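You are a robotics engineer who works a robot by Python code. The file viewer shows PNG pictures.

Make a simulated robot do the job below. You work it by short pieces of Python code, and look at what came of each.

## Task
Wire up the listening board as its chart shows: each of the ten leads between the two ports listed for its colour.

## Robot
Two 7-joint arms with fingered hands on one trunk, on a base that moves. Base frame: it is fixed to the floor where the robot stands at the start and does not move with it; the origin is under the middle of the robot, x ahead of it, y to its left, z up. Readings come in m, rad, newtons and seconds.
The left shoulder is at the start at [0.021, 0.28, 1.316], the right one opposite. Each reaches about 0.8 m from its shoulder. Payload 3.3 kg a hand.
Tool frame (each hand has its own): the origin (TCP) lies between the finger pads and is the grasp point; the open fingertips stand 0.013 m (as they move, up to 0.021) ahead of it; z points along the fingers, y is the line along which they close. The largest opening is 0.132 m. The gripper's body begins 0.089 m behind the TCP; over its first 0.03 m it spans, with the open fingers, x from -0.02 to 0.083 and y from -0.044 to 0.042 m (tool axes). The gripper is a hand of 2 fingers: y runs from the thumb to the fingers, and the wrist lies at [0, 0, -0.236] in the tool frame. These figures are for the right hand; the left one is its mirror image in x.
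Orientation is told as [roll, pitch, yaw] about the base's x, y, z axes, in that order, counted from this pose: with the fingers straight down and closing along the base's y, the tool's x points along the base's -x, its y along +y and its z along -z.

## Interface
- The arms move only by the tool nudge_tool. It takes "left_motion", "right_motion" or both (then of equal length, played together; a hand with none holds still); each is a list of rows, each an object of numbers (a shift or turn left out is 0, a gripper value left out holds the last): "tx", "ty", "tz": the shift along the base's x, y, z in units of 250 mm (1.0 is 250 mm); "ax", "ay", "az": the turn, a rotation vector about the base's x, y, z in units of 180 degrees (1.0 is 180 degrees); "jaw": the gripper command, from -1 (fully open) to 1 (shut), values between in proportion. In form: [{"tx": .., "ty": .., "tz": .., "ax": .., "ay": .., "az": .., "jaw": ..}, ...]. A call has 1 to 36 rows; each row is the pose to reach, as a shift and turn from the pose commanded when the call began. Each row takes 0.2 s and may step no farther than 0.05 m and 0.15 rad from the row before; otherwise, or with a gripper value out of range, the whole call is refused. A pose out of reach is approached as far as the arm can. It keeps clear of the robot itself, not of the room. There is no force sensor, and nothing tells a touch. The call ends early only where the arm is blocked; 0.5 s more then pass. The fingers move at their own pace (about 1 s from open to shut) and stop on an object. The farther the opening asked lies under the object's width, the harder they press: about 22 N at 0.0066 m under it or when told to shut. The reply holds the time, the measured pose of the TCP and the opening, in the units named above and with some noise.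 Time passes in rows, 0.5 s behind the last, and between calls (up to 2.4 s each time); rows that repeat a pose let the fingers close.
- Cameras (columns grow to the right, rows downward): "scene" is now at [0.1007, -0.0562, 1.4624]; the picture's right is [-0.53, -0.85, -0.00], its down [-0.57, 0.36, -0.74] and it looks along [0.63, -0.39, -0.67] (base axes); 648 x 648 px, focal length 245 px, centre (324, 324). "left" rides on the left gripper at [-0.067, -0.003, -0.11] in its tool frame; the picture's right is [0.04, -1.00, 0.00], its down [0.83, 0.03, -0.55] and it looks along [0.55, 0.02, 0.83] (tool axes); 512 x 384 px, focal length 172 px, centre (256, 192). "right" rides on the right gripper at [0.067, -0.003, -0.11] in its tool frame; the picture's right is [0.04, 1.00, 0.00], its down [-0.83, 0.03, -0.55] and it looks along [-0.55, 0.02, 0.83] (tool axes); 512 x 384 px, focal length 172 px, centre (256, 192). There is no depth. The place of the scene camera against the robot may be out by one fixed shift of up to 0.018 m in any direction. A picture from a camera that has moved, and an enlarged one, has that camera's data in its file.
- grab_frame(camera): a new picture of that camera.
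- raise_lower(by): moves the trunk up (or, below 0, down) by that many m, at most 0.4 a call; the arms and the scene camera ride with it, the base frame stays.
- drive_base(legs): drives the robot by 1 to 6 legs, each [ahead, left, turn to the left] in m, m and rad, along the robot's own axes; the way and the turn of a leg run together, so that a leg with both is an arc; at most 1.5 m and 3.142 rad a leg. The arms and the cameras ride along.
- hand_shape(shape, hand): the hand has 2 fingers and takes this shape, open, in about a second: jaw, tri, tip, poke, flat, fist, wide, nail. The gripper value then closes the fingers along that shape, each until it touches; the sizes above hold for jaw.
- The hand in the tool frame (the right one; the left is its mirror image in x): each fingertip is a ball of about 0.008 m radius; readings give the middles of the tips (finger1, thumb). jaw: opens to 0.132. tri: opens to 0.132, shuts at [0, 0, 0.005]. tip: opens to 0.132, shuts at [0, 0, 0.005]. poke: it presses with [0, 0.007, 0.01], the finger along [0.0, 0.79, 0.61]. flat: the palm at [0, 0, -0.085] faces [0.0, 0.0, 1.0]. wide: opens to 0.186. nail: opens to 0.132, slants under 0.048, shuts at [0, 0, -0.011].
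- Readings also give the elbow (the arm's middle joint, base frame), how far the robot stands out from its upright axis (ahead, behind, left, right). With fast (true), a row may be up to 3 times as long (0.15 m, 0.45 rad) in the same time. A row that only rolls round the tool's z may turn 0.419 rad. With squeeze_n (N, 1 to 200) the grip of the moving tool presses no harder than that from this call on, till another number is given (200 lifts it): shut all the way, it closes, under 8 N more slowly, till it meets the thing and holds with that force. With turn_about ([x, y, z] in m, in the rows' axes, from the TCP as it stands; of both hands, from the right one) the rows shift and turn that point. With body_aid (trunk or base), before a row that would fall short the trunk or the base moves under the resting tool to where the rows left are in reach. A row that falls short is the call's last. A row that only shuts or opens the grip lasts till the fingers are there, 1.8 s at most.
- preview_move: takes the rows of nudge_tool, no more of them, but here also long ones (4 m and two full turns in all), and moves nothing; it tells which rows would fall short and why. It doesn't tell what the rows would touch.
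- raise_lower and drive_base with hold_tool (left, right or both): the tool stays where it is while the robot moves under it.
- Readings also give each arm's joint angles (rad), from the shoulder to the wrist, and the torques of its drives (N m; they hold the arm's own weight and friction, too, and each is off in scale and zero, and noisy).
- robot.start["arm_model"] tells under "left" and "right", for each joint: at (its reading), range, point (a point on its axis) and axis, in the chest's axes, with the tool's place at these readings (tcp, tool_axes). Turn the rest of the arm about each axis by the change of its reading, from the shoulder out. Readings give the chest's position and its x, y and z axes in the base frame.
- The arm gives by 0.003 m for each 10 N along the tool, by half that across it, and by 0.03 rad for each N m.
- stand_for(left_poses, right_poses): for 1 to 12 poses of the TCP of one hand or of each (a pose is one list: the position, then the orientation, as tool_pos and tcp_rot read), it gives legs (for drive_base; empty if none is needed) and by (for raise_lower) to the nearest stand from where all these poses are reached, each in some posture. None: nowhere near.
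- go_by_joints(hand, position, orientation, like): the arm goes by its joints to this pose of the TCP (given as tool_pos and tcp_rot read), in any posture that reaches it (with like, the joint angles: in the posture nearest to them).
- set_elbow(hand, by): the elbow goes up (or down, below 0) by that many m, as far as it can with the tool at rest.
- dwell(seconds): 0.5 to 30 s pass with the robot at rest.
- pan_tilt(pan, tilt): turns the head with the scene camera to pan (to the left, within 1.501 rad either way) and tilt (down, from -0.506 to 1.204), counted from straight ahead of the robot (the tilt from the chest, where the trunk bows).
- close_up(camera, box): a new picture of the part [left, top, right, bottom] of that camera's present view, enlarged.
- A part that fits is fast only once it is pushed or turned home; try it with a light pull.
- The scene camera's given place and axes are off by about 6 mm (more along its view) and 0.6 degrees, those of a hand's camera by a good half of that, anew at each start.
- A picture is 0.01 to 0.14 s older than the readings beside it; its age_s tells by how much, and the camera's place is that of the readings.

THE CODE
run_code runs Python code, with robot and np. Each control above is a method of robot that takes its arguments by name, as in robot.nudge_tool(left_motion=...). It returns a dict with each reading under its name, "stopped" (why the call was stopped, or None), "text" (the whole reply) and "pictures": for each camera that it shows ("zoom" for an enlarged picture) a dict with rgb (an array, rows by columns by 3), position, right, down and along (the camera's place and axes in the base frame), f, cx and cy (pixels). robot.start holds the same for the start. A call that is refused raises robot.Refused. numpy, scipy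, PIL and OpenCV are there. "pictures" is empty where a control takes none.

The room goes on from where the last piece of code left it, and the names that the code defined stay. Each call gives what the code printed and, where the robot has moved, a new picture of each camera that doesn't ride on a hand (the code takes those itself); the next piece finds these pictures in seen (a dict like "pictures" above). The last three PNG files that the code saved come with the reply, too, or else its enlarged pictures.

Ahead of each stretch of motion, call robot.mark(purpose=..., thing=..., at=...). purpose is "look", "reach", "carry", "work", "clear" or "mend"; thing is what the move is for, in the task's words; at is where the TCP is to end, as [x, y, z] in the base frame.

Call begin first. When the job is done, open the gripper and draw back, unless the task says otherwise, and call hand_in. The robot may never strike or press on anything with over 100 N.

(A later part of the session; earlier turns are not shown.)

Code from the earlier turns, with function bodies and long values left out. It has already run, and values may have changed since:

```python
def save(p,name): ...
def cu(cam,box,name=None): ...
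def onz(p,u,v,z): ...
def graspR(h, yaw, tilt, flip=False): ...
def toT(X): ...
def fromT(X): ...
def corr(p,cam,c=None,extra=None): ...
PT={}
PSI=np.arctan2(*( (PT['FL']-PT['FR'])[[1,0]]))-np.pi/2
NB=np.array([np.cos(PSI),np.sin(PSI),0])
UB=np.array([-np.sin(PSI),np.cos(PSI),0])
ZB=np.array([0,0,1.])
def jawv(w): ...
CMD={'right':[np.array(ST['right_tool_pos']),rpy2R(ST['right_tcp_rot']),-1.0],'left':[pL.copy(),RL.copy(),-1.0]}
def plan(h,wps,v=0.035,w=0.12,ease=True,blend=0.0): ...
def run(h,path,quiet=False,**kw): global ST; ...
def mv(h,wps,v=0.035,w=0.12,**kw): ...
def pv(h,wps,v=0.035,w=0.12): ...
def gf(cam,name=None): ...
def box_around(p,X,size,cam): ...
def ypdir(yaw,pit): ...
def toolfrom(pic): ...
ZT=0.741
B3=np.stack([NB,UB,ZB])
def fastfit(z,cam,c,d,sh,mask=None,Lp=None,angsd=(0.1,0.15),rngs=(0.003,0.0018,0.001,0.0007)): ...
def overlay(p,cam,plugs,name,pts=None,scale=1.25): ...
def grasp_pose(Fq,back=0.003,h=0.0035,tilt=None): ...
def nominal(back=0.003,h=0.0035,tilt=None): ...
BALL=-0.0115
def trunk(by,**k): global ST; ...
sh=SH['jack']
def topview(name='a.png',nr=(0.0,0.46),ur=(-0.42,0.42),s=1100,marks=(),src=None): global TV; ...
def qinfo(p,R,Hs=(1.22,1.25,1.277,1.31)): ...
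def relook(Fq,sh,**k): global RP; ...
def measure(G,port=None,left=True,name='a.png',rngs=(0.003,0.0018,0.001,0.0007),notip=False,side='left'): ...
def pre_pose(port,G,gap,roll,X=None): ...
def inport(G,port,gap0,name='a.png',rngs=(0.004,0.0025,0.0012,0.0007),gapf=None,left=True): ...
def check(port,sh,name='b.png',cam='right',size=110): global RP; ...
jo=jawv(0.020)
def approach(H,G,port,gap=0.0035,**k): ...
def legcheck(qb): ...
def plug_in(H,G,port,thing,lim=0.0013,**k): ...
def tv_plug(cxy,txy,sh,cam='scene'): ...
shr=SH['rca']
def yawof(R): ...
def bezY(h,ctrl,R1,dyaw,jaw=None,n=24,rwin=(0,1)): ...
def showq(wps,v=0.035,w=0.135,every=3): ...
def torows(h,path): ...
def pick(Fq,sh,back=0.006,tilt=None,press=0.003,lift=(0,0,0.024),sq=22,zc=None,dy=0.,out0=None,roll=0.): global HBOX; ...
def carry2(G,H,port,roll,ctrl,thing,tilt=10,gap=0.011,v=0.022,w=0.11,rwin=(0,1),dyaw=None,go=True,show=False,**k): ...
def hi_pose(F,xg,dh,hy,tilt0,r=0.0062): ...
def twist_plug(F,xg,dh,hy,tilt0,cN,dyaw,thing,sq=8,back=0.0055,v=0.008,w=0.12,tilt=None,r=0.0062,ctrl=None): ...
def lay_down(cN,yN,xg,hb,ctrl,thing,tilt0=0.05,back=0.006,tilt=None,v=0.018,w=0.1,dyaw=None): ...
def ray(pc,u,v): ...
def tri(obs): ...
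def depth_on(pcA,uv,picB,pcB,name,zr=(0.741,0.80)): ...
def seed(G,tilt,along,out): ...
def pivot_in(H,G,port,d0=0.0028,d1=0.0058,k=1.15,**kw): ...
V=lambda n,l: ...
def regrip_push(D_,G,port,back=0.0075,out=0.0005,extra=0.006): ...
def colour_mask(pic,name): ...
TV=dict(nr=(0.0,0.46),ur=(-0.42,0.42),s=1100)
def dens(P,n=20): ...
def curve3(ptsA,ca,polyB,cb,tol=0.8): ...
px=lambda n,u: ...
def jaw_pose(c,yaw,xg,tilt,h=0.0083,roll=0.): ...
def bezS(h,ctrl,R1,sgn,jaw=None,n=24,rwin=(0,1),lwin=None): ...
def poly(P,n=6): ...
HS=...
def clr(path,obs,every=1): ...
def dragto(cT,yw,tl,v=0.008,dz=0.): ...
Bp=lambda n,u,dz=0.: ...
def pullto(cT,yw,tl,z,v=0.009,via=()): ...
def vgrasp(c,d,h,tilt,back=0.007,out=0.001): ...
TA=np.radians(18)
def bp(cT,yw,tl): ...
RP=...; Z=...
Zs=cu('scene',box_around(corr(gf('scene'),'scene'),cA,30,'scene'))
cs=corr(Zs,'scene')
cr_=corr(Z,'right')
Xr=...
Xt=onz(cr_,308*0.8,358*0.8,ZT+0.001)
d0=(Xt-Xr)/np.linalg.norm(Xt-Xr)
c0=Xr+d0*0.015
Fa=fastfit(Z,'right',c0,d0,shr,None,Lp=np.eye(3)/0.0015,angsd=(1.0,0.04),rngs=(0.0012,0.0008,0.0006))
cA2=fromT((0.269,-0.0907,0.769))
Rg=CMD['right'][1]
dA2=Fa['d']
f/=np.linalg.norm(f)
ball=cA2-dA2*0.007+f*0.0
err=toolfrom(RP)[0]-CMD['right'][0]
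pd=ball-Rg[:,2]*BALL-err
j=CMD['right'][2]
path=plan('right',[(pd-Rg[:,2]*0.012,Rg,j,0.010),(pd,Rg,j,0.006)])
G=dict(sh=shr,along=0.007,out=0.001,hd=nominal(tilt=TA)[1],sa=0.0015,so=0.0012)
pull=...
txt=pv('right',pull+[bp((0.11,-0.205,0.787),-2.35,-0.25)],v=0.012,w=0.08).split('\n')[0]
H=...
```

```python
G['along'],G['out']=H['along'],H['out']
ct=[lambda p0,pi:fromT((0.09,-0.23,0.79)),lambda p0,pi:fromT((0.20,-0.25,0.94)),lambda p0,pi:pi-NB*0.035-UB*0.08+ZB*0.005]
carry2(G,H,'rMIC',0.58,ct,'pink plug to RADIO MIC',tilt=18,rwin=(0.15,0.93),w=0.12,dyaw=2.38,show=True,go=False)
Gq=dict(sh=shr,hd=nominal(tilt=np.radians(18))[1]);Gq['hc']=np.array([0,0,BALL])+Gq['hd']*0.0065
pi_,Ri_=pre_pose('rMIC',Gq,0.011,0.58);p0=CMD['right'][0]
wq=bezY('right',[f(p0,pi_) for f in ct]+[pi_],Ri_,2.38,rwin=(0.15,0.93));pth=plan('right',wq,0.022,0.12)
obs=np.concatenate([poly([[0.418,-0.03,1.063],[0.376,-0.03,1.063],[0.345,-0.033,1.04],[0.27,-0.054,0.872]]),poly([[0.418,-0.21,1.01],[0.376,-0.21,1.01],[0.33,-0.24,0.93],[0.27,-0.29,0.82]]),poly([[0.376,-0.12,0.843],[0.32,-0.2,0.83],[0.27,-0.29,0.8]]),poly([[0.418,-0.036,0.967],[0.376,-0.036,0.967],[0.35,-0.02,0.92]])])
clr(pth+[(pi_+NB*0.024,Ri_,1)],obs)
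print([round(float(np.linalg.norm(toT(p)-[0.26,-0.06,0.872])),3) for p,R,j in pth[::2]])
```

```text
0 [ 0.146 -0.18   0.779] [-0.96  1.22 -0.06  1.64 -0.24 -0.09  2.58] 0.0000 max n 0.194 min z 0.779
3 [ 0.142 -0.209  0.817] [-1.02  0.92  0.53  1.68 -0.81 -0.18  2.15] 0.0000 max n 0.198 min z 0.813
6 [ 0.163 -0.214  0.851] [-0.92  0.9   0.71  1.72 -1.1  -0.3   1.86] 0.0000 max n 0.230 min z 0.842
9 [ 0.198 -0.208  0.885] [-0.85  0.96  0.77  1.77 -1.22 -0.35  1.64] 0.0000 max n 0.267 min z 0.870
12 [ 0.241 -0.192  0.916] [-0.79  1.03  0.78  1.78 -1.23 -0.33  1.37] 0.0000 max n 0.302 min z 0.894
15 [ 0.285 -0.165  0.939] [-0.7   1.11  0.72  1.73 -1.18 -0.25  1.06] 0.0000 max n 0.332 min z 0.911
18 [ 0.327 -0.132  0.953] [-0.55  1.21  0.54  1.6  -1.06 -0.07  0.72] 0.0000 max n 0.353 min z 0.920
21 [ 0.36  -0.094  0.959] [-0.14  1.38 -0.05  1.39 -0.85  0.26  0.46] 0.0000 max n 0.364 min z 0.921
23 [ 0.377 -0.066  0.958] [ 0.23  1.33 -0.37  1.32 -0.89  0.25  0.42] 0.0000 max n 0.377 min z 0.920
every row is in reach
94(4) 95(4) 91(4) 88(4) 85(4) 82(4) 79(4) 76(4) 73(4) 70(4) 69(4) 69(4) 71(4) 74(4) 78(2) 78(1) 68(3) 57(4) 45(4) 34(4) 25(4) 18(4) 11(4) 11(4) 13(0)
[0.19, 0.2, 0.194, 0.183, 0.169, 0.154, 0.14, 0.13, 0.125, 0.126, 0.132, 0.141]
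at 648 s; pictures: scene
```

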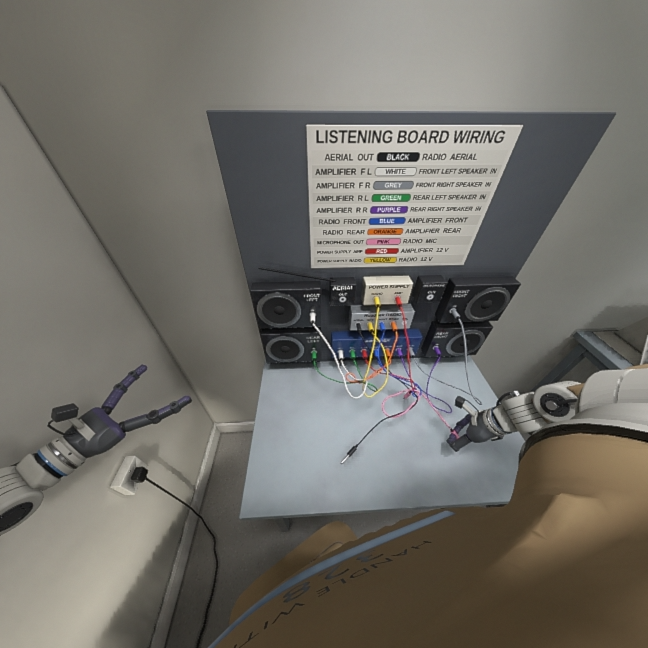

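```python
Hn=carry2(G,H,'rMIC',0.58,ct,'pink plug to RADIO MIC',tilt=18,rwin=(0.15,0.93),w=0.12,dyaw=2.38)
save(gf('right'),'b.png');topview('c.png',nr=(-0.02,0.44),ur=(-0.3,0.2),s=1800)
```

```text
every row is in reach
t 653.6 n 24 T [ 0.3774 -0.0665  0.9565] err mm [ 0.7 -0.5 -1.8] rot [ 0.005 -0.002  0.001] gap 0.0066 q [-1.03  2.05 -0.22  1.43  0.44  0.38  1.26]
wrist room at home [43. 74.]
out 2.4 along 6.4 y -0.6 tilt 17.0 yaw -0.9 inl ['23/26', '23/37'] offs [0.4 0.3]
   ring 40 [-0.  0.] ringL 35 [4.1 1.9] dir [-0.023  0.003] tip [-11.4  -0.3  -2.9]
at 655 s; pictures: scene, a.png, b.png, c.png
```

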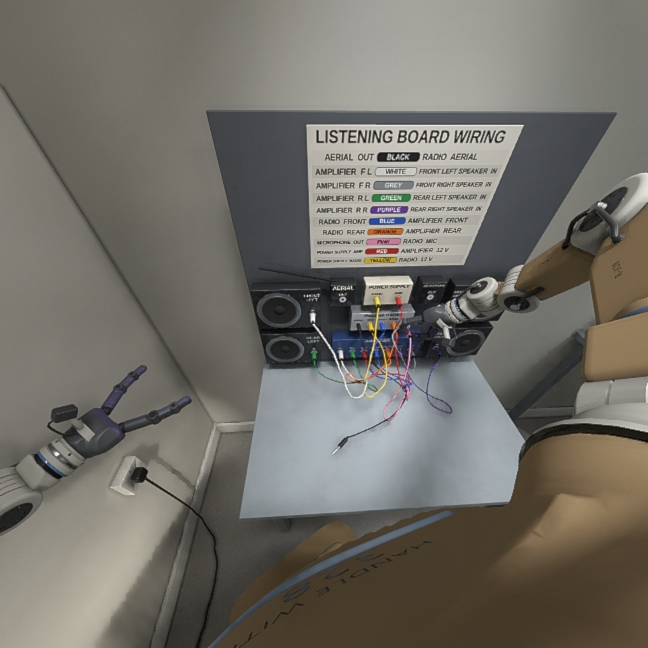

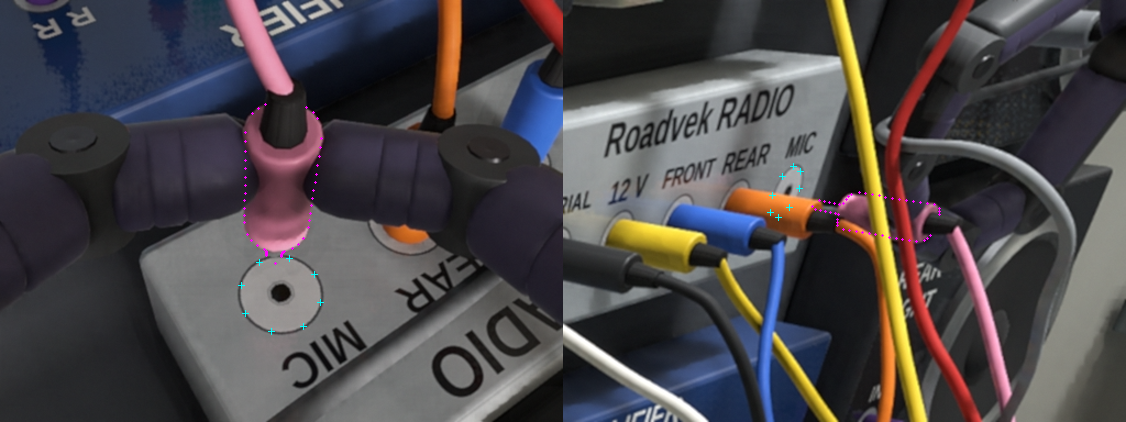

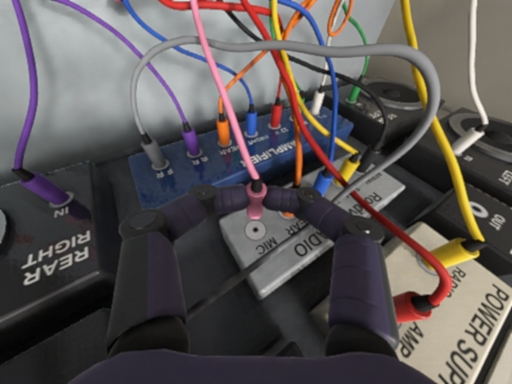

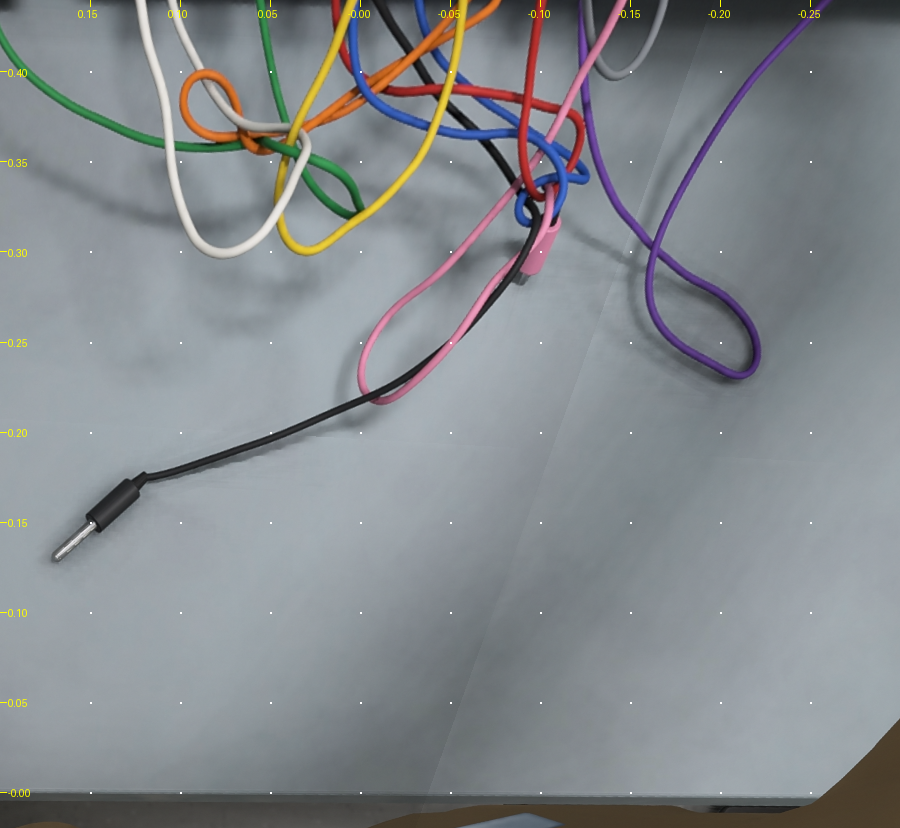

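```python
Zg=cu('scene',box_around(corr(gf('scene'),'scene'),fromT((0.37,-0.12,0.95)),90,'scene'));save(Zg,'c.png')
check('aFR',sh,name=None,size=60)
robot.mark(purpose='work',thing='pink plug into RADIO MIC',at=(PT['rMIC']-NB*0.02).tolist())
H=approach(Hn,G,'rMIC',gap=0.0035)
```

```text
aFR gap -0.1 mm port off [-0.9  1.3] inl body 9/33 ring 28/30
t 655.8 n 3 T [ 0.3849 -0.0685  0.9601] err mm [-0.3 -1.9 -1.2] rot [ 0.002 -0.002 -0.003] gap 0.0066 q [-1.06  2.06 -0.2   1.38  0.44  0.43  1.27]
out 2.2 along 6.0 y -0.6 tilt 16.6 yaw -0.6 inl ['16/17', '26/36'] offs [ 0.2 -0. ]
   ring 32 [-1.3  1.1] ringL 34 [3.9 1.9] dir [-0.004  0.012] tip [-2.  -0.8  0.4]
at 656 s; pictures: scene, c.png, a.png
```

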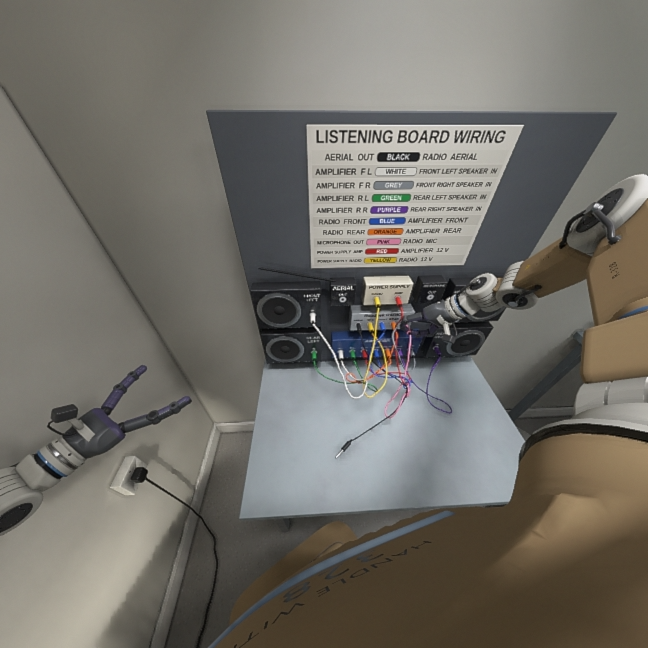

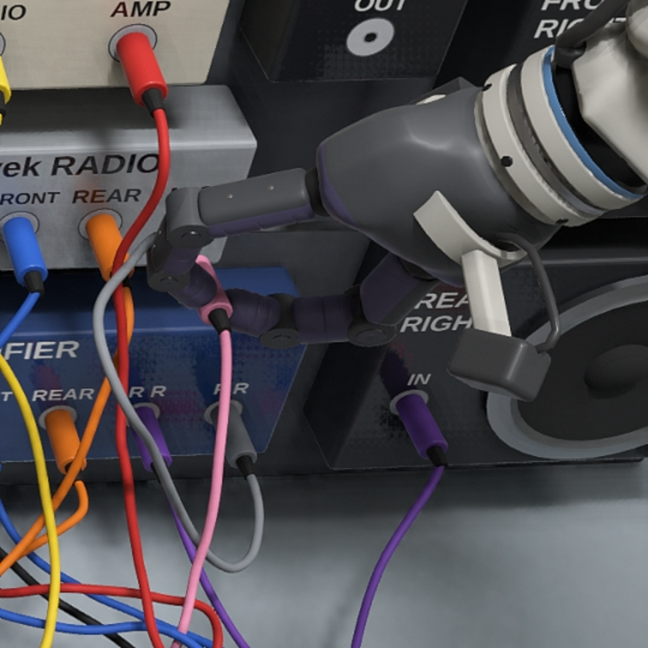

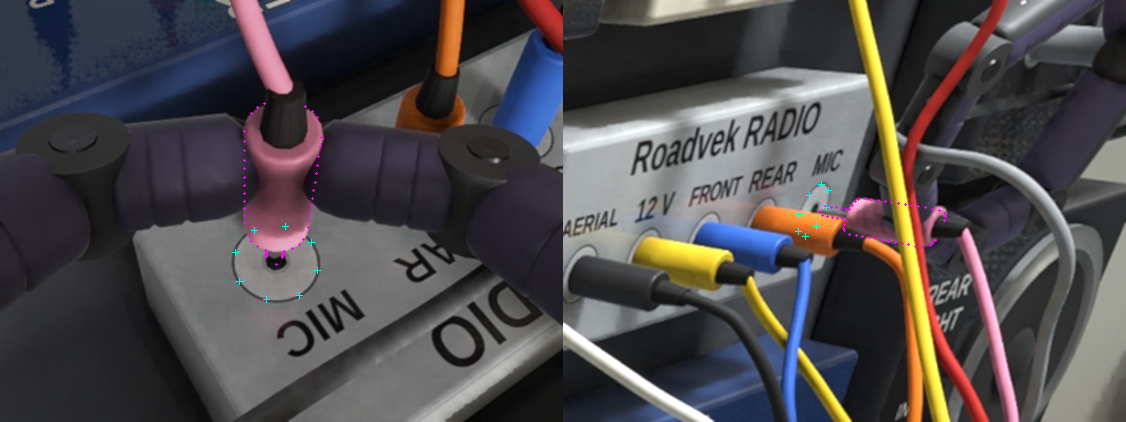

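```python
H,D_=plug_in(H,G,'rMIC','pink plug into RADIO MIC')
```

```text
t 657.3 n 4 T [ 0.3939 -0.0681  0.96  ] err mm [-2.8 -1.  -1.3] rot [ 0.006 -0.002  0.002] gap 0.0067 q [-1.12  2.06 -0.12  1.29  0.44  0.49  1.3 ]
torques [9.76, 7.1, 3.99, -4.71, 1.5, -1.36, 0.09]
rMIC gap 3.8 mm port off [-1.2  0.2] inl body 10/19 ring 24/34
   in hand: out 2.7 along 7.4 y -0.1 tilt 16.4
   side: rMIC gap 4.9 mm port off [3.5 1.5] inl body 15/25 ring 23/32
t 658.8 n 3 T [ 0.4014 -0.0673  0.9605] err mm [-3.7  0.2 -0.8] rot [ 0.007 -0.001  0.002] gap 0.0068 q [-1.17  2.02  0.01  1.26  0.33  0.53  1.24]
torques [11.72, 7.3, 5.39, -6.02, 1.96, -2.18, 0.01]
rMIC gap -1.8 mm port off [ 0.8 -0.2] inl body 9/18 ring 22/26
   in hand: out 2.7 along 7.1 y -0.4 tilt 16.3
   side: rMIC gap -1.0 mm port off [-0.6  0.5] inl body 14/20 ring 6/15
at 659 s; pictures: scene, a.png, b.png
```

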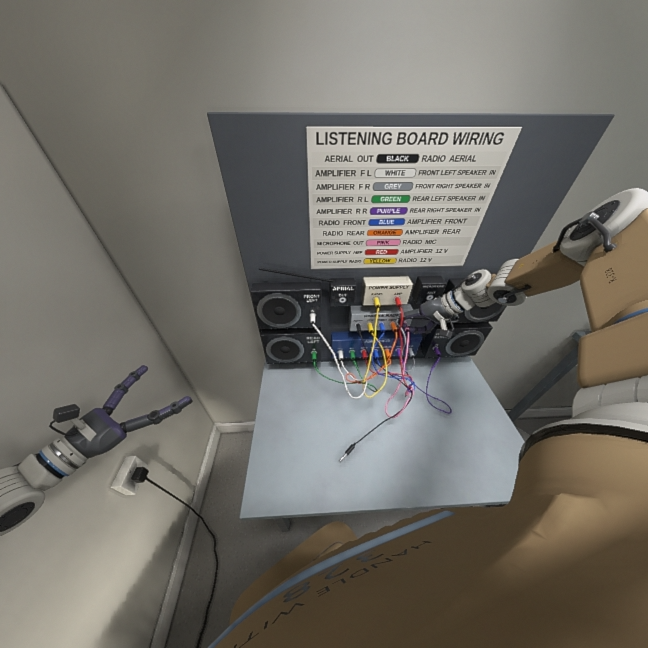

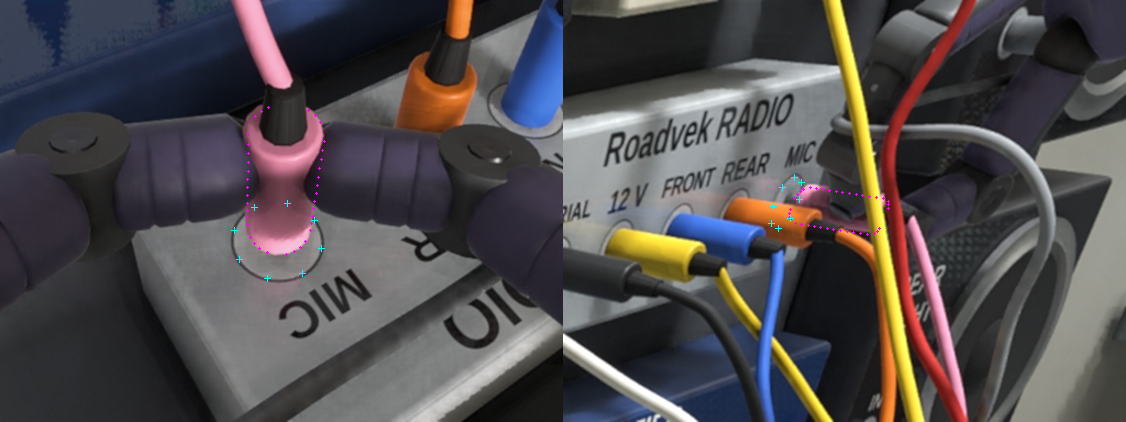

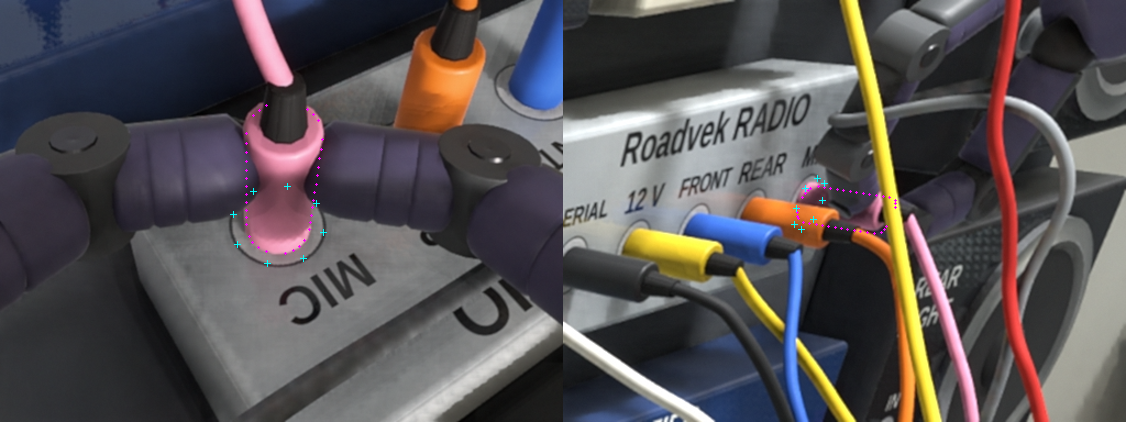

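```python
p0,R0_,_=CMD['right'];r=run('right',[(p0-NB*0.0035,R0_,1.0),(p0-NB*0.007,R0_,1.0)]);print(r['right_joint torques'])
D_=inport(G,'rMIC',0.0,name='b.png',rngs=(0.002,0.001,0.0007),left=False)
```

```text
t 659.4 n 2 T [ 0.4002 -0.0659  0.96  ] err mm [ 2.2 -0.7 -1.3] rot [ 0.006 -0.005  0.001] gap 0.0063 q [-1.14  2.02 -0.02  1.29  0.32  0.51  1.22]
[8.02, 5.95, 2.92, -1.68, 1.18, 0.43, 0.01]
rMIC gap -1.0 mm port off [-0.1  0.7] inl body 4/20 ring 28/30
   in hand: out 2.4 along 7.6 y -0.8 tilt 16.6
at 660 s; pictures: scene, b.png
```

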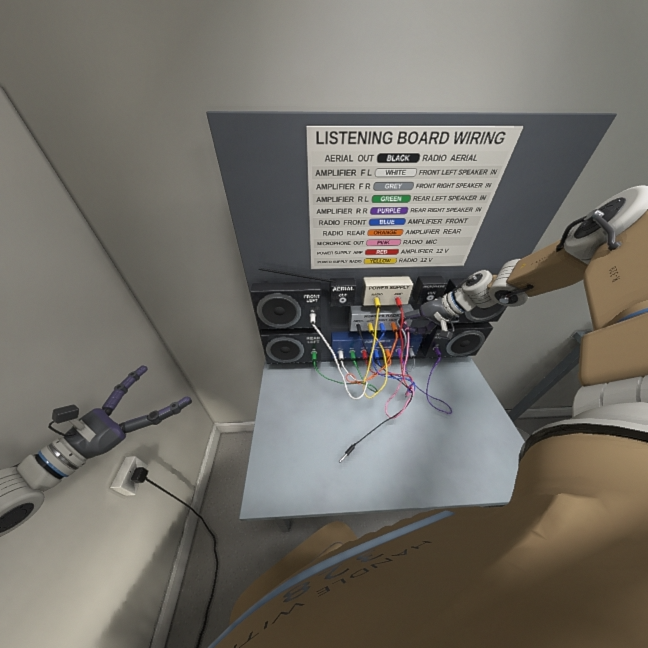

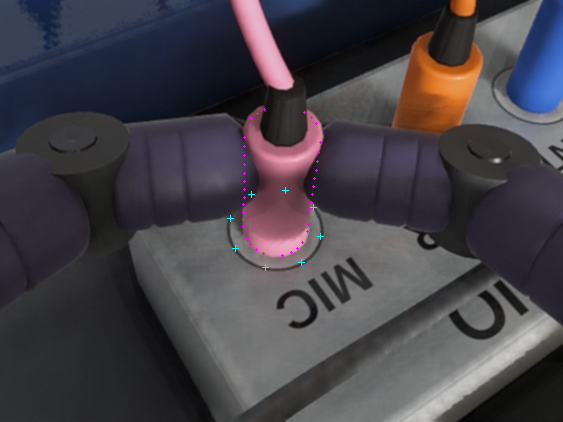

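```python
jr=jawv(0.021);p0,R0_,_=CMD['right'];p1=p0+NB*0.0015
a=p1-R0_[:,2]*0.03-NB*0.012;b=a-NB*0.035-UB*0.03+ZB*0.015
robot.mark(purpose='clear',thing='pink plug in RADIO MIC',at=b.tolist())
r=run('right',[(p1,R0_,jr),(p1,R0_,jr),(p1-R0_[:,2]*0.006-NB*0.002,R0_,jr),(p1-R0_[:,2]*0.016-NB*0.006,R0_,jr),(a,R0_,jr),(a*0.65+b*0.35,R0_,jr),(a*0.3+b*0.7,R0_,jr),(b,R0_,jr)])
check('rMIC',shr,name='a.png');save(gf('right'),'b.png')
Zg=cu('scene',box_around(corr(gf('scene'),'scene'),fromT((0.33,-0.10,0.92)),110,'scene'));save(Zg,'c.png')
```

```text
t 662.1 n 8 T [ 0.3439 -0.1135  0.9992] err mm [-0.5 -1.9 -1.1] rot [ 0.002 -0.001 -0.001] gap 0.0188 q [-0.53  1.99 -0.62  1.54  0.32  0.52  1.1 ]
rMIC gap -0.7 mm port off [-0.9  0.7] inl body 13/25 ring 10/15
at 662 s; pictures: scene, a.png, b.png, c.png
```

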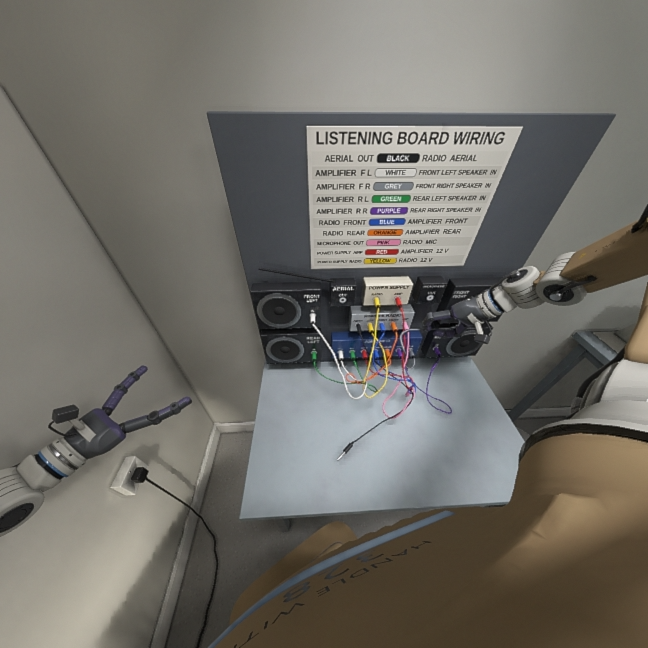

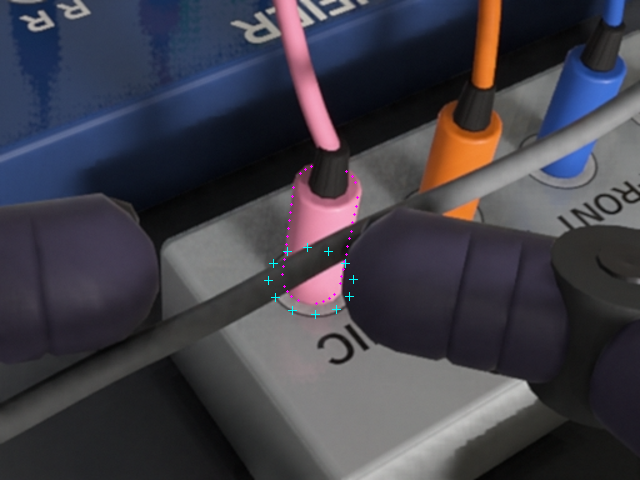

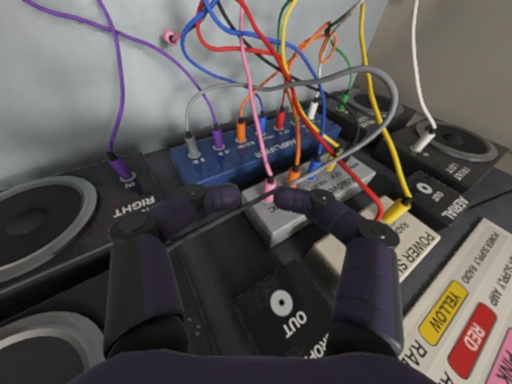

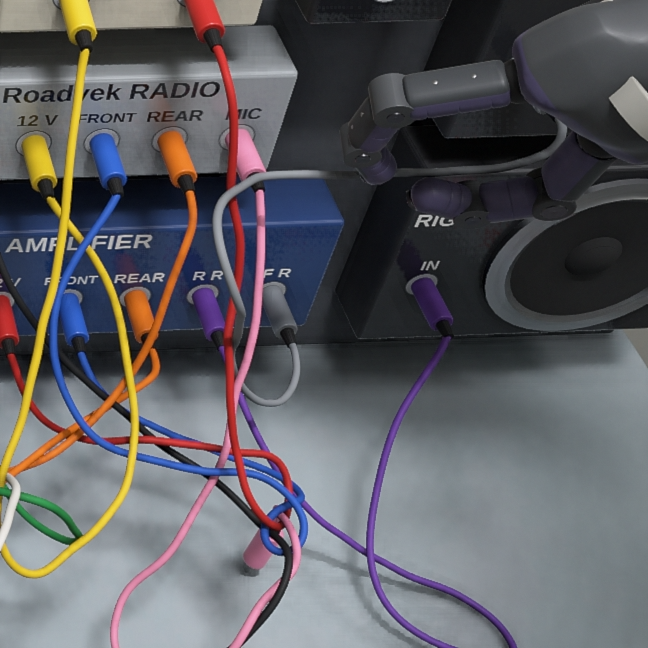

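```python
Zs=cu('scene',box_around(corr(gf('scene'),'scene'),fromT((0.27,0.0,0.88)),130,'scene'));save(Zs,'a.png')
Zl=cu('left',box_around(corr(gf('left'),'left'),fromT((0.29,0.0,0.92)),130,'left'));save(Zl,'b.png')
topview('c.png',nr=(-0.02,0.44),ur=(-0.3,0.25),s=1800)
px=lambda n,u:((TV['ur'][1]-u)*TV['s'],(TV['nr'][1]-n)*TV['s'])
```

```text
at 662 s; pictures: a.png, b.png, c.png
```

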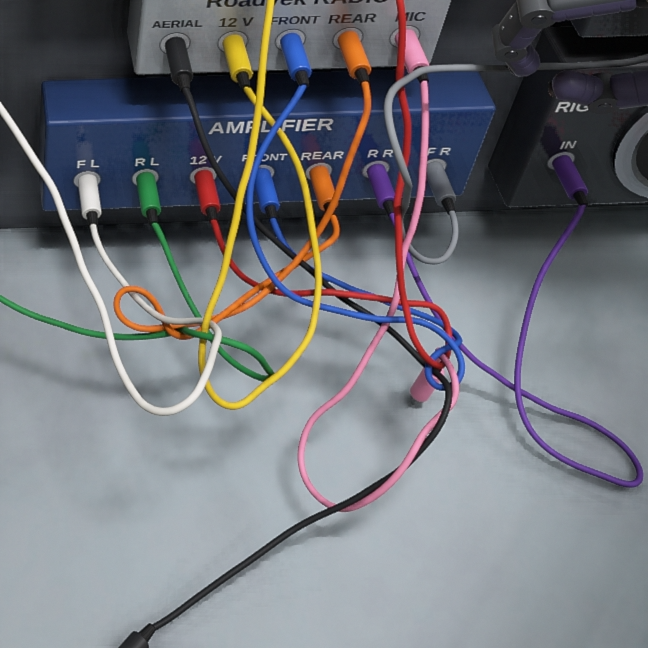

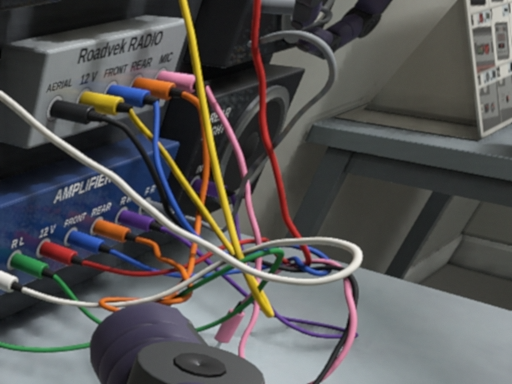

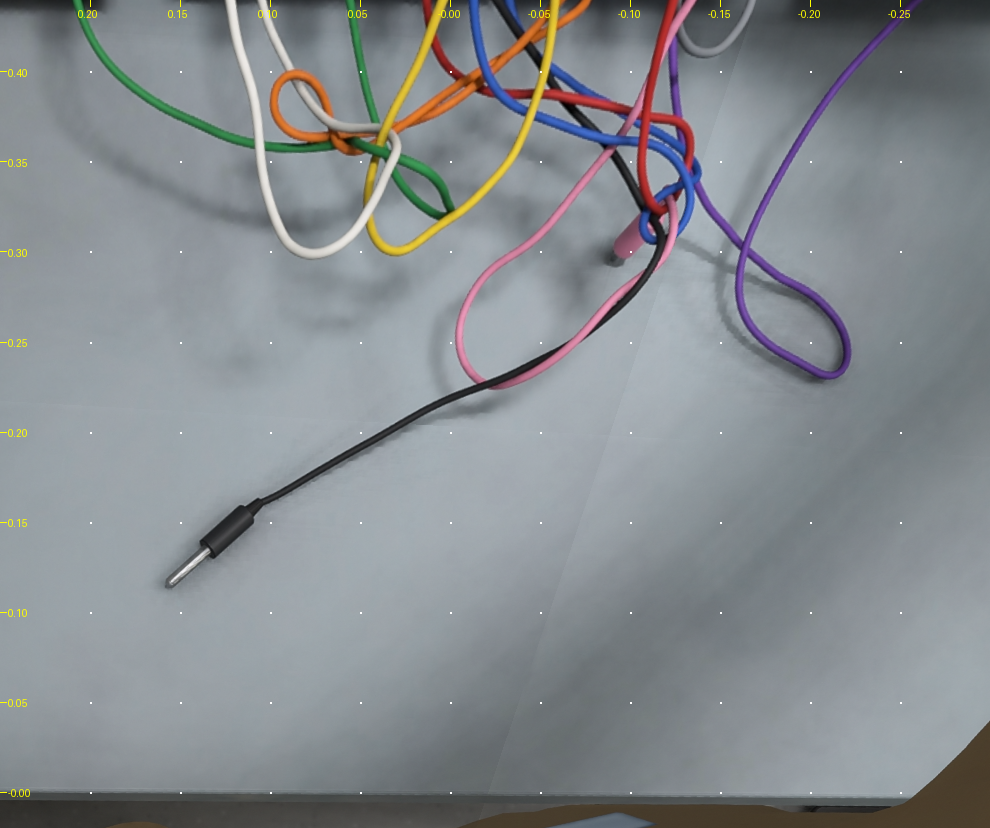

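```python
kA=tv_plug((228,531),(167,585),sh)
cs,cl=corr(Zs,'scene'),corr(Zl,'left')
wl=[(0,97),(60,145),(130,200),(200,240),(260,275),(310,283),(345,273),(357,255),(345,243),(300,241),(260,247),(220,265),(170,293),(100,305)]
print('white');curve3([(45,175),(85,270),(108,340),(135,395),(165,411),(195,393),(217,345),(195,320)],cs,wl,cl)
print('yellow ps');curve3([(262,60),(245,190),(215,295),(202,365),(235,405)],cs,[(185,0),(200,70),(212,150),(230,230),(255,290),(270,313)],cl)
print('yellow r12');curve3([(280,125),(310,205),(317,300),(285,365)],cs,[(130,113),(170,165),(215,230),(245,275),(270,313)],cl)
print('grey');curve3([(520,68),(450,67),(400,78),(390,115),(405,175),(410,240)],cs,[(260,40),(290,35),(320,45),(332,70),(315,100),(275,140),(240,185),(225,215)],cl)
print('red');curve3([(402,30),(402,150),(400,250),(415,330),(437,362)],cs,[(257,0),(257,60),(265,130),(280,190),(300,245),(308,262)],cl)
```

```text
plug T [0.144  0.124  0.7473] yaw-board 2.306 pit 0.008 inl 40 47 47
white
(45, 175) [([0.325, 0.16, 0.959], np.float64(0.2))]
(85, 270) [([0.276, 0.141, 0.935], np.float64(0.6))]
(108, 340) [([0.24, 0.132, 0.922], np.float64(0.4)), ([0.23, 0.134, 0.936], np.float64(0.0))]
(135, 395) [([0.209, 0.122, 0.918], np.float64(0.4)), ([0.193, 0.126, 0.943], np.float64(0.2))]
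(165, 411) [([0.196, 0.109, 0.924], np.float64(1.0))]
(195, 393) [([0.216, 0.088, 0.904], np.float64(0.0)), ([0.2, 0.094, 0.931], np.float64(0.2))]
(217, 345) [([0.252, 0.068, 0.893], np.float64(0.4)), ([0.234, 0.075, 0.921], np.float64(0.2))]
(195, 320) [([0.263, 0.079, 0.902], np.float64(0.0)), ([0.273, 0.076, 0.888], np.float64(0.0))]
yellow ps
(262, 60) [([0.35, 0.04, 1.017], np.float64(0.2))]
(245, 190) [([0.31, 0.049, 0.956], np.float64(0.4))]
(215, 295) [([0.272, 0.068, 0.913], np.float64(1.0))]
(202, 365) [([0.244, 0.077, 0.887], np.float64(0.2))]
(235, 405) []
yellow r12
(280, 125) [([0.369, 0.014, 0.943], np.float64(1.2))]
(310, 205) [([0.337, -0.002, 0.908], np.float64(1.0))]
(317, 300) [([0.293, -0.002, 0.873], np.float64(1.0))]
(285, 365) [([0.258, 0.024, 0.861], np.float64(0.6))]
grey
(520, 68) [([0.349, -0.108, 1.004], np.float64(0.2))]
(450, 67) [([0.35, -0.068, 1.006], np.float64(0.0))]
(400, 78) [([0.338, -0.035, 1.011], np.float64(0.0))]
(390, 115) [([0.306, -0.019, 1.015], np.float64(0.2))]
(405, 175) [([0.288, -0.027, 0.989], np.float64(0.2))]
(410, 240) [([0.328, -0.067, 0.88], np.float64(0.4))]
red
(402, 30) [([0.351, -0.034, 1.034], np.float64(0.2))]
(402, 150) [([0.324, -0.041, 0.967], np.float64(0.2))]
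(400, 250) [([0.294, -0.043, 0.916], np.float64(0.6))]
(415, 330) [([0.267, -0.053, 0.875], np.float64(0.6))]
(437, 362) [([0.258, -0.067, 0.857], np.float64(2.4))]
at 662 s; pictures: 1668_zoom.png
```

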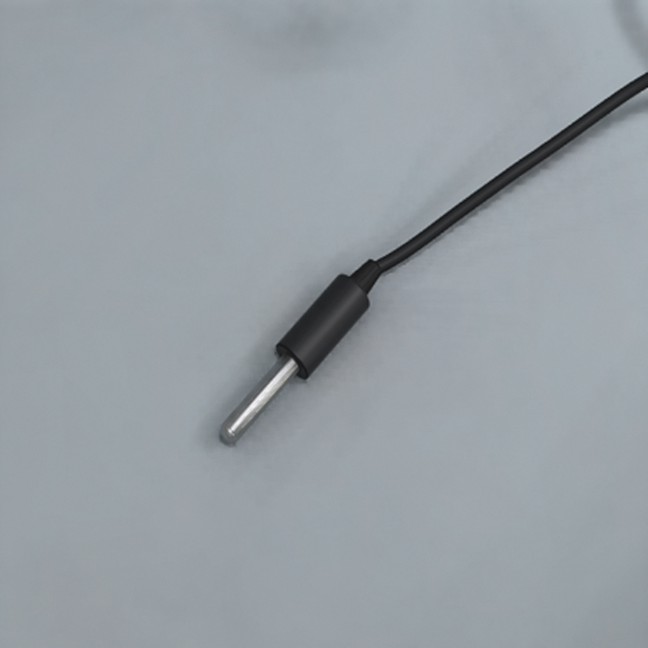

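```python
can=np.concatenate([poly([[0.376,0.21,1.01],[0.325,0.16,0.959],[0.276,0.141,0.935],[0.24,0.132,0.922],[0.209,0.122,0.918],[0.196,0.109,0.924],[0.2,0.094,0.931],[0.234,0.075,0.921],[0.263,0.079,0.902]]),
 poly([[0.418,0.03,1.063],[0.376,0.03,1.063],[0.35,0.04,1.017],[0.31,0.049,0.956],[0.272,0.068,0.913],[0.244,0.077,0.887],[0.23,0.055,0.862],[0.258,0.024,0.861],[0.293,-0.002,0.873],[0.337,-0.002,0.908]]),
 poly([[0.376,-0.21,1.01],[0.349,-0.108,1.004],[0.338,-0.035,1.011],[0.306,-0.019,1.015],[0.288,-0.027,0.989],[0.328,-0.067,0.88]]),
 poly([[0.376,-0.03,1.063],[0.351,-0.034,1.034],[0.294,-0.043,0.916],[0.258,-0.067,0.86],[0.22,-0.055,0.84],[0.21,-0.01,0.77]])])
TK=np.radians(12)
tcp,Rg=grasp_pose(kA,back=0.0065,h=0.0015,tilt=TK);hov=tcp-Rg[:,2]*0.018;dK=ypdir(kA['yaw'],0)
wps=bezS('right',[fromT((0.20,-0.14,1.01)),fromT((0.06,-0.03,0.90)),fromT((0.06,0.15,0.78)),hov+dK*0.045+ZB*0.004,hov],Rg,+1,jaw=jo,rwin=(0.1,0.85),n=30)
showq(wps,0.04,0.14,every=2);print(pv('right',wps+[(tcp,Rg,jo)],v=0.04,w=0.14).split('\n')[0]);clr(plan('right',wps+[(tcp,Rg,jo)],0.04,0.14),can)
```

```text
0 [ 0.324 -0.114  1.001] [-0.4   1.97 -0.72  1.61  0.27  0.49  1.05] 0.0000 max n 0.326 min z 0.962
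2 [ 0.254 -0.108  0.989] [-0.19  2.02 -1.02  1.88  0.31  0.34  0.83] 0.0000 max n 0.260 min z 0.953
4 [ 0.202 -0.086  0.966] [-0.17  2.   -1.06  2.07  0.23  0.16  0.47] 0.0000 max n 0.225 min z 0.938
6 [ 0.159 -0.053  0.936] [-0.15  1.89 -1.01  2.2   0.07 -0.06  0.15] 0.0000 max n 0.198 min z 0.916
8 [ 0.128 -0.014  0.902] [-0.13  1.68 -0.9   2.26 -0.2  -0.29 -0.1 ] 0.0000 max n 0.180 min z 0.889
10 [0.107 0.027 0.867] [-0.02  1.39 -0.83  2.23 -0.54 -0.48 -0.3 ] 0.0000 max n 0.170 min z 0.861
12 [0.097 0.065 0.834] [ 0.15  1.14 -0.88  2.12 -0.8  -0.58 -0.48] 0.0000 max n 0.166 min z 0.832
14 [0.097 0.097 0.806] [ 0.31  0.96 -0.99  1.96 -0.94 -0.61 -0.69] 0.0000 max n 0.167 min z 0.806
16 [0.104 0.119 0.784] [ 0.46  0.83 -1.11  1.78 -1.01 -0.57 -0.92] 0.0000 max n 0.170 min z 0.783
18 [0.117 0.13  0.769] [ 0.6   0.74 -1.22  1.59 -1.04 -0.48 -1.18] 0.0000 max n 0.176 min z 0.768
20 [0.149 0.118 0.755] [ 0.68  0.72 -1.29  1.41 -1.02 -0.35 -1.38] 0.0000 max n 0.217 min z 0.755
20 [0.149 0.118 0.755] [ 0.68  0.72 -1.29  1.41 -1.02 -0.35 -1.38] 0.0000 max n 0.217 min z 0.755
every row is in reach
22(0) 56(0) 64(2) 75(2) 93(2) 106(3) 101(3) 91(3) 83(3) 81(5) 79(5) 77(5) 64(5) 59(5) 64(5) 57(9) 49(10) 37(11) 25(11) 13(11) -13(12) -19(12)
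at 662 s; pictures: scene
```

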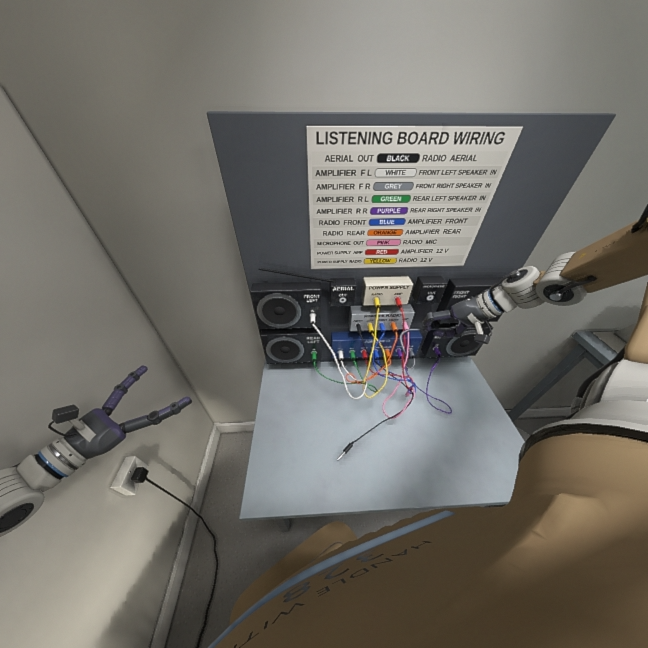

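```python
robot.mark(purpose='reach',thing='second black plug',at=tcp.tolist())
r=mv('right',wps,v=0.04,w=0.14)
k1=relook(kA,sh,name='a.png');save(RP,'b.png')
save(cu('left',box_around(corr(gf('left'),'left'),fromT((0.22,0.08,0.88)),130,'left')),'c.png')
```

```text
t 667.9 n 21 T [0.1484 0.1172 0.7554] err mm [-1.1 -0.6  0.2] rot [-0.     0.002 -0.002] gap 0.0193 q [ 0.53  0.68 -1.01  1.4  -1.15 -0.48 -1.46]
plug T [0.1492 0.1207 0.75  ] yaw-board 2.319 pit 0.005 inl 37 48 49
at 668 s; pictures: scene, a.png, b.png, c.png
```

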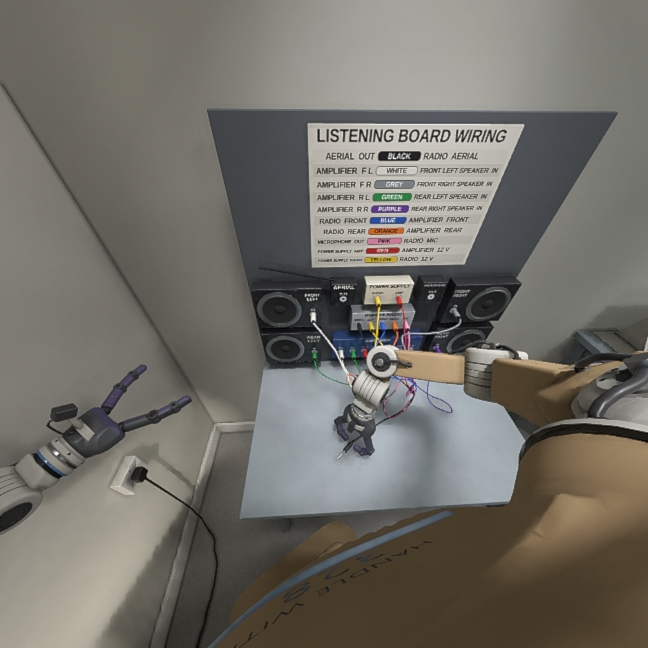

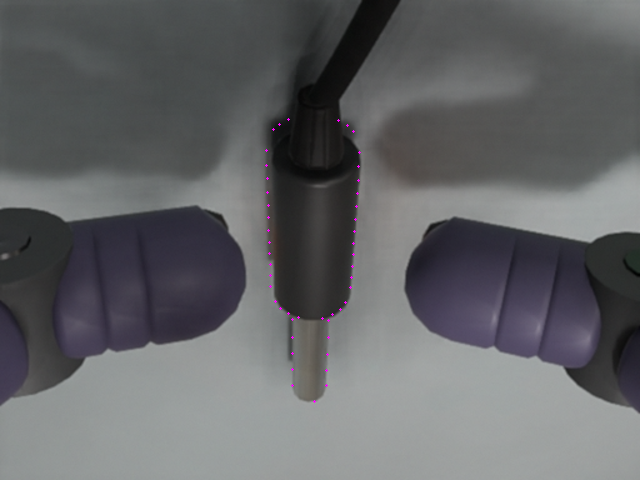

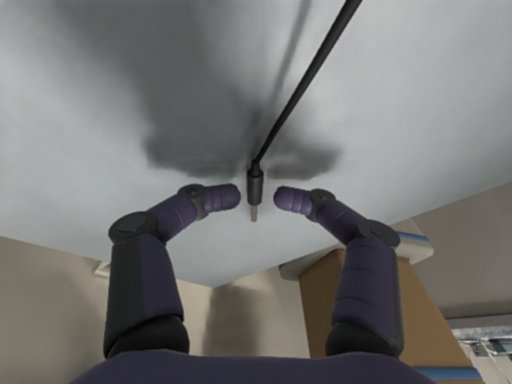

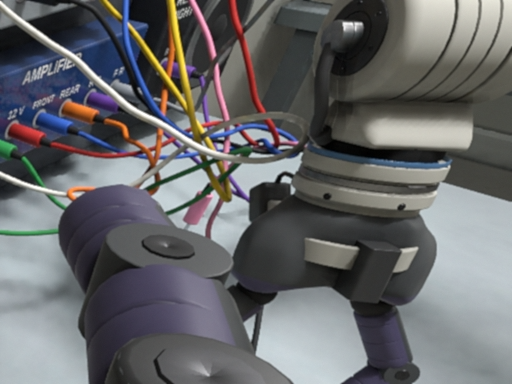

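```python
G=pick(k1,sh,back=0.0038,tilt=TK,zc=0.7477,lift=tuple(ypdir(k1['yaw'],0)*0.008+ZB*0.02));G['along']=0.007;G['sa']=0.0015
H=measure(G,left=False,name='b.png')
Gq=dict(sh=sh,hd=nominal(tilt=np.radians(9))[1]);Gq['hc']=np.array([0,0,BALL])+Gq['hd']*0.007
for roll in (0.1,0.2,0.3):
    p,R=pre_pose('aerial',Gq,-0.028,roll);print(roll);qinfo(p,R,(1.36,1.39,1.42))
    X=np.array([toT(p+R@np.array(l)) for l,_ in HS[:10]]);ob=poly([[0.418,0.03,1.063],[0.376,0.03,1.063],[0.35,0.04,1.017]]);print(np.round((np.linalg.norm(X[:,None]-ob[None],axis=2).min(1)-np.array([r for _,r in HS[:10]])-0.006)*1000))
```

```text
t 670.1 n 7 T [0.1492 0.12   0.7365] err mm [-1.2  1.8 -0.3] rot [ 0.001  0.004 -0.001] gap 0.0096 q [ 0.53  0.65 -1.03  1.31 -1.09 -0.45 -1.55]
t 671.2 n 4 T [0.1455 0.1237 0.7562] err mm [-0.5 -0.9 -0.6] rot [-0.     0.003 -0.001] gap 0.0082 q [ 0.54  0.67 -1.02  1.41 -1.16 -0.48 -1.46]
out 2.7 along 8.8 y -0.0 tilt 12.0 yaw -0.3 inl ['34/34'] offs []
0.1
1.36 [ 1.61  0.66 -1.69  1.07 -1.32  0.01  0.92] 0.15
1.39 [ 1.49  0.66 -1.56  1.01 -1.32 -0.09  0.85] 0.15
1.42 [ 1.35  0.63 -1.37  0.92 -1.32 -0.22  0.74] 0.14
[ 98.  62. 117.  35. 136.  18. 124.  47. 106.  76.]
0.2
1.36 [ 1.56  0.75 -1.58  1.13 -1.28  0.    0.9 ] 0.18
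1.39 [ 1.44  0.74 -1.46  1.08 -1.27 -0.08  0.83] 0.19
1.42 [ 1.28  0.71 -1.24  0.99 -1.29 -0.22  0.7 ] 0.17
[ 97.  62. 117.  36. 134.  13. 120.  40. 100.  68.]
0.3
1.36 [ 1.49  0.83 -1.48  1.18 -1.24  0.01  0.86] 0.23
1.39 [ 1.35  0.81 -1.33  1.12 -1.24 -0.07  0.78] 0.23
1.42 [ 1.23  0.78 -1.2   1.05 -1.22 -0.15  0.68] 0.24
[ 97.  63. 116.  37. 132.  10. 116.  34.  93.  60.]
at 671 s; pictures: scene, c.png, b.png
```

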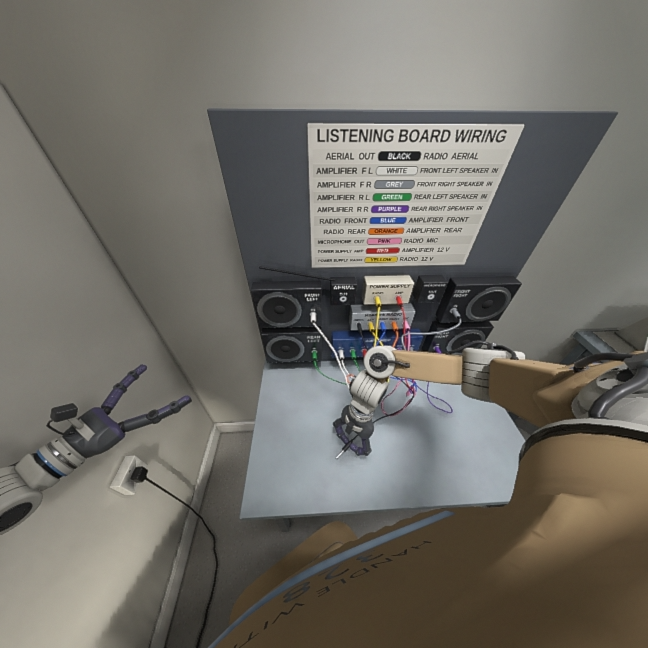

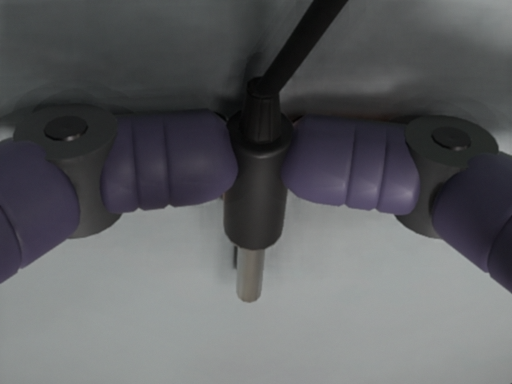

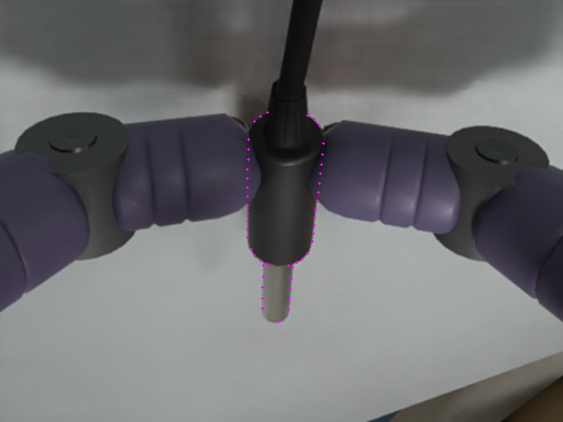

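```python
R1=graspR('right',PSI+1.45,0.18)
wps=bezY('right',[fromT((0.10,0.145,0.765)),fromT((0.085,0.125,0.81)),fromT((0.10,0.10,0.87))],R1,1.45-(k1['yaw']-PSI),jaw=1.0,rwin=(0.1,1.0))
clr(plan('right',wps,0.02,0.11),can);txt=pv('right',wps,v=0.02,w=0.11).split('\n')[0];print(txt)
if 'every row' in txt:
    robot.mark(purpose='carry',thing='black plug to AERIAL OUT',at=(PT['aerial']-NB*0.02).tolist())
    r=mv('right',wps,v=0.02,w=0.11);trunk(0.07)
    H=measure(G,left=False,name='b.png');G['along'],G['out']=H['along'],H['out']
    ct=[lambda p0,pi:p0+ZB*0.07+NB*0.06, lambda p0,pi:pi-NB*0.10+ZB*0.0-UB*0.01]
    carry2(G,H,'aerial',0.22,ct,'black plug to AERIAL OUT',tilt=9,rwin=(0.0,0.8),w=0.12,show=True,go=False)
    save(cu('left',box_around(corr(gf('left'),'left'),fromT((0.22,0.05,0.92)),150,'left')),'c.png')
```

```text
-2(12) 13(11) 26(11) 39(11) 48(10) 51(9) 52(7) 43(5) 33(5) 31(5)
every row is in reach
t 673.7 n 10 T [0.101  0.0995 0.8686] err mm [ 0.7 -0.9 -1.4] rot [-0.001 -0.     0.001] gap 0.0079 q [ 0.66  0.93 -1.15  2.22 -1.37 -0.65  0.1 ]
trunk [0.1799, -0.0456, 1.3889] err [-1.7 -1.4 -1.7] t 675.1
out 3.2 along 8.9 y -0.0 tilt 9.7 yaw 0.4 inl ['32/33'] offs []
0 [0.106 0.1   0.947] [ 0.69  0.95 -1.16  2.21 -1.36 -0.62  0.15] 0.0000 max n 0.175 min z 0.946
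3 [0.147 0.102 0.984] [ 0.96  1.03 -1.31  2.22 -1.3  -0.47  0.51] 0.0000 max n 0.207 min z 0.979
6 [0.194 0.107 1.014] [ 1.16  1.06 -1.4   2.14 -1.27 -0.34  0.81] 0.0000 max n 0.238 min z 1.006
9 [0.247 0.114 1.037] [ 1.31  1.04 -1.46  1.98 -1.26 -0.25  1.07] 0.0000 max n 0.269 min z 1.024
12 [0.304 0.121 1.051] [ 1.41  0.97 -1.51  1.74 -1.25 -0.19  1.25] 0.0000 max n 0.321 min z 1.036
15 [0.358 0.127 1.055] [ 1.48  0.86 -1.58  1.43 -1.21 -0.08  1.06] 0.0000 max n 0.375 min z 1.040
15 [0.358 0.127 1.055] [ 1.48  0.86 -1.58  1.43 -1.21 -0.08  1.06] 0.0000 max n 0.375 min z 1.040
every row is in reach
at 675 s; pictures: scene, b.png, c.png
```

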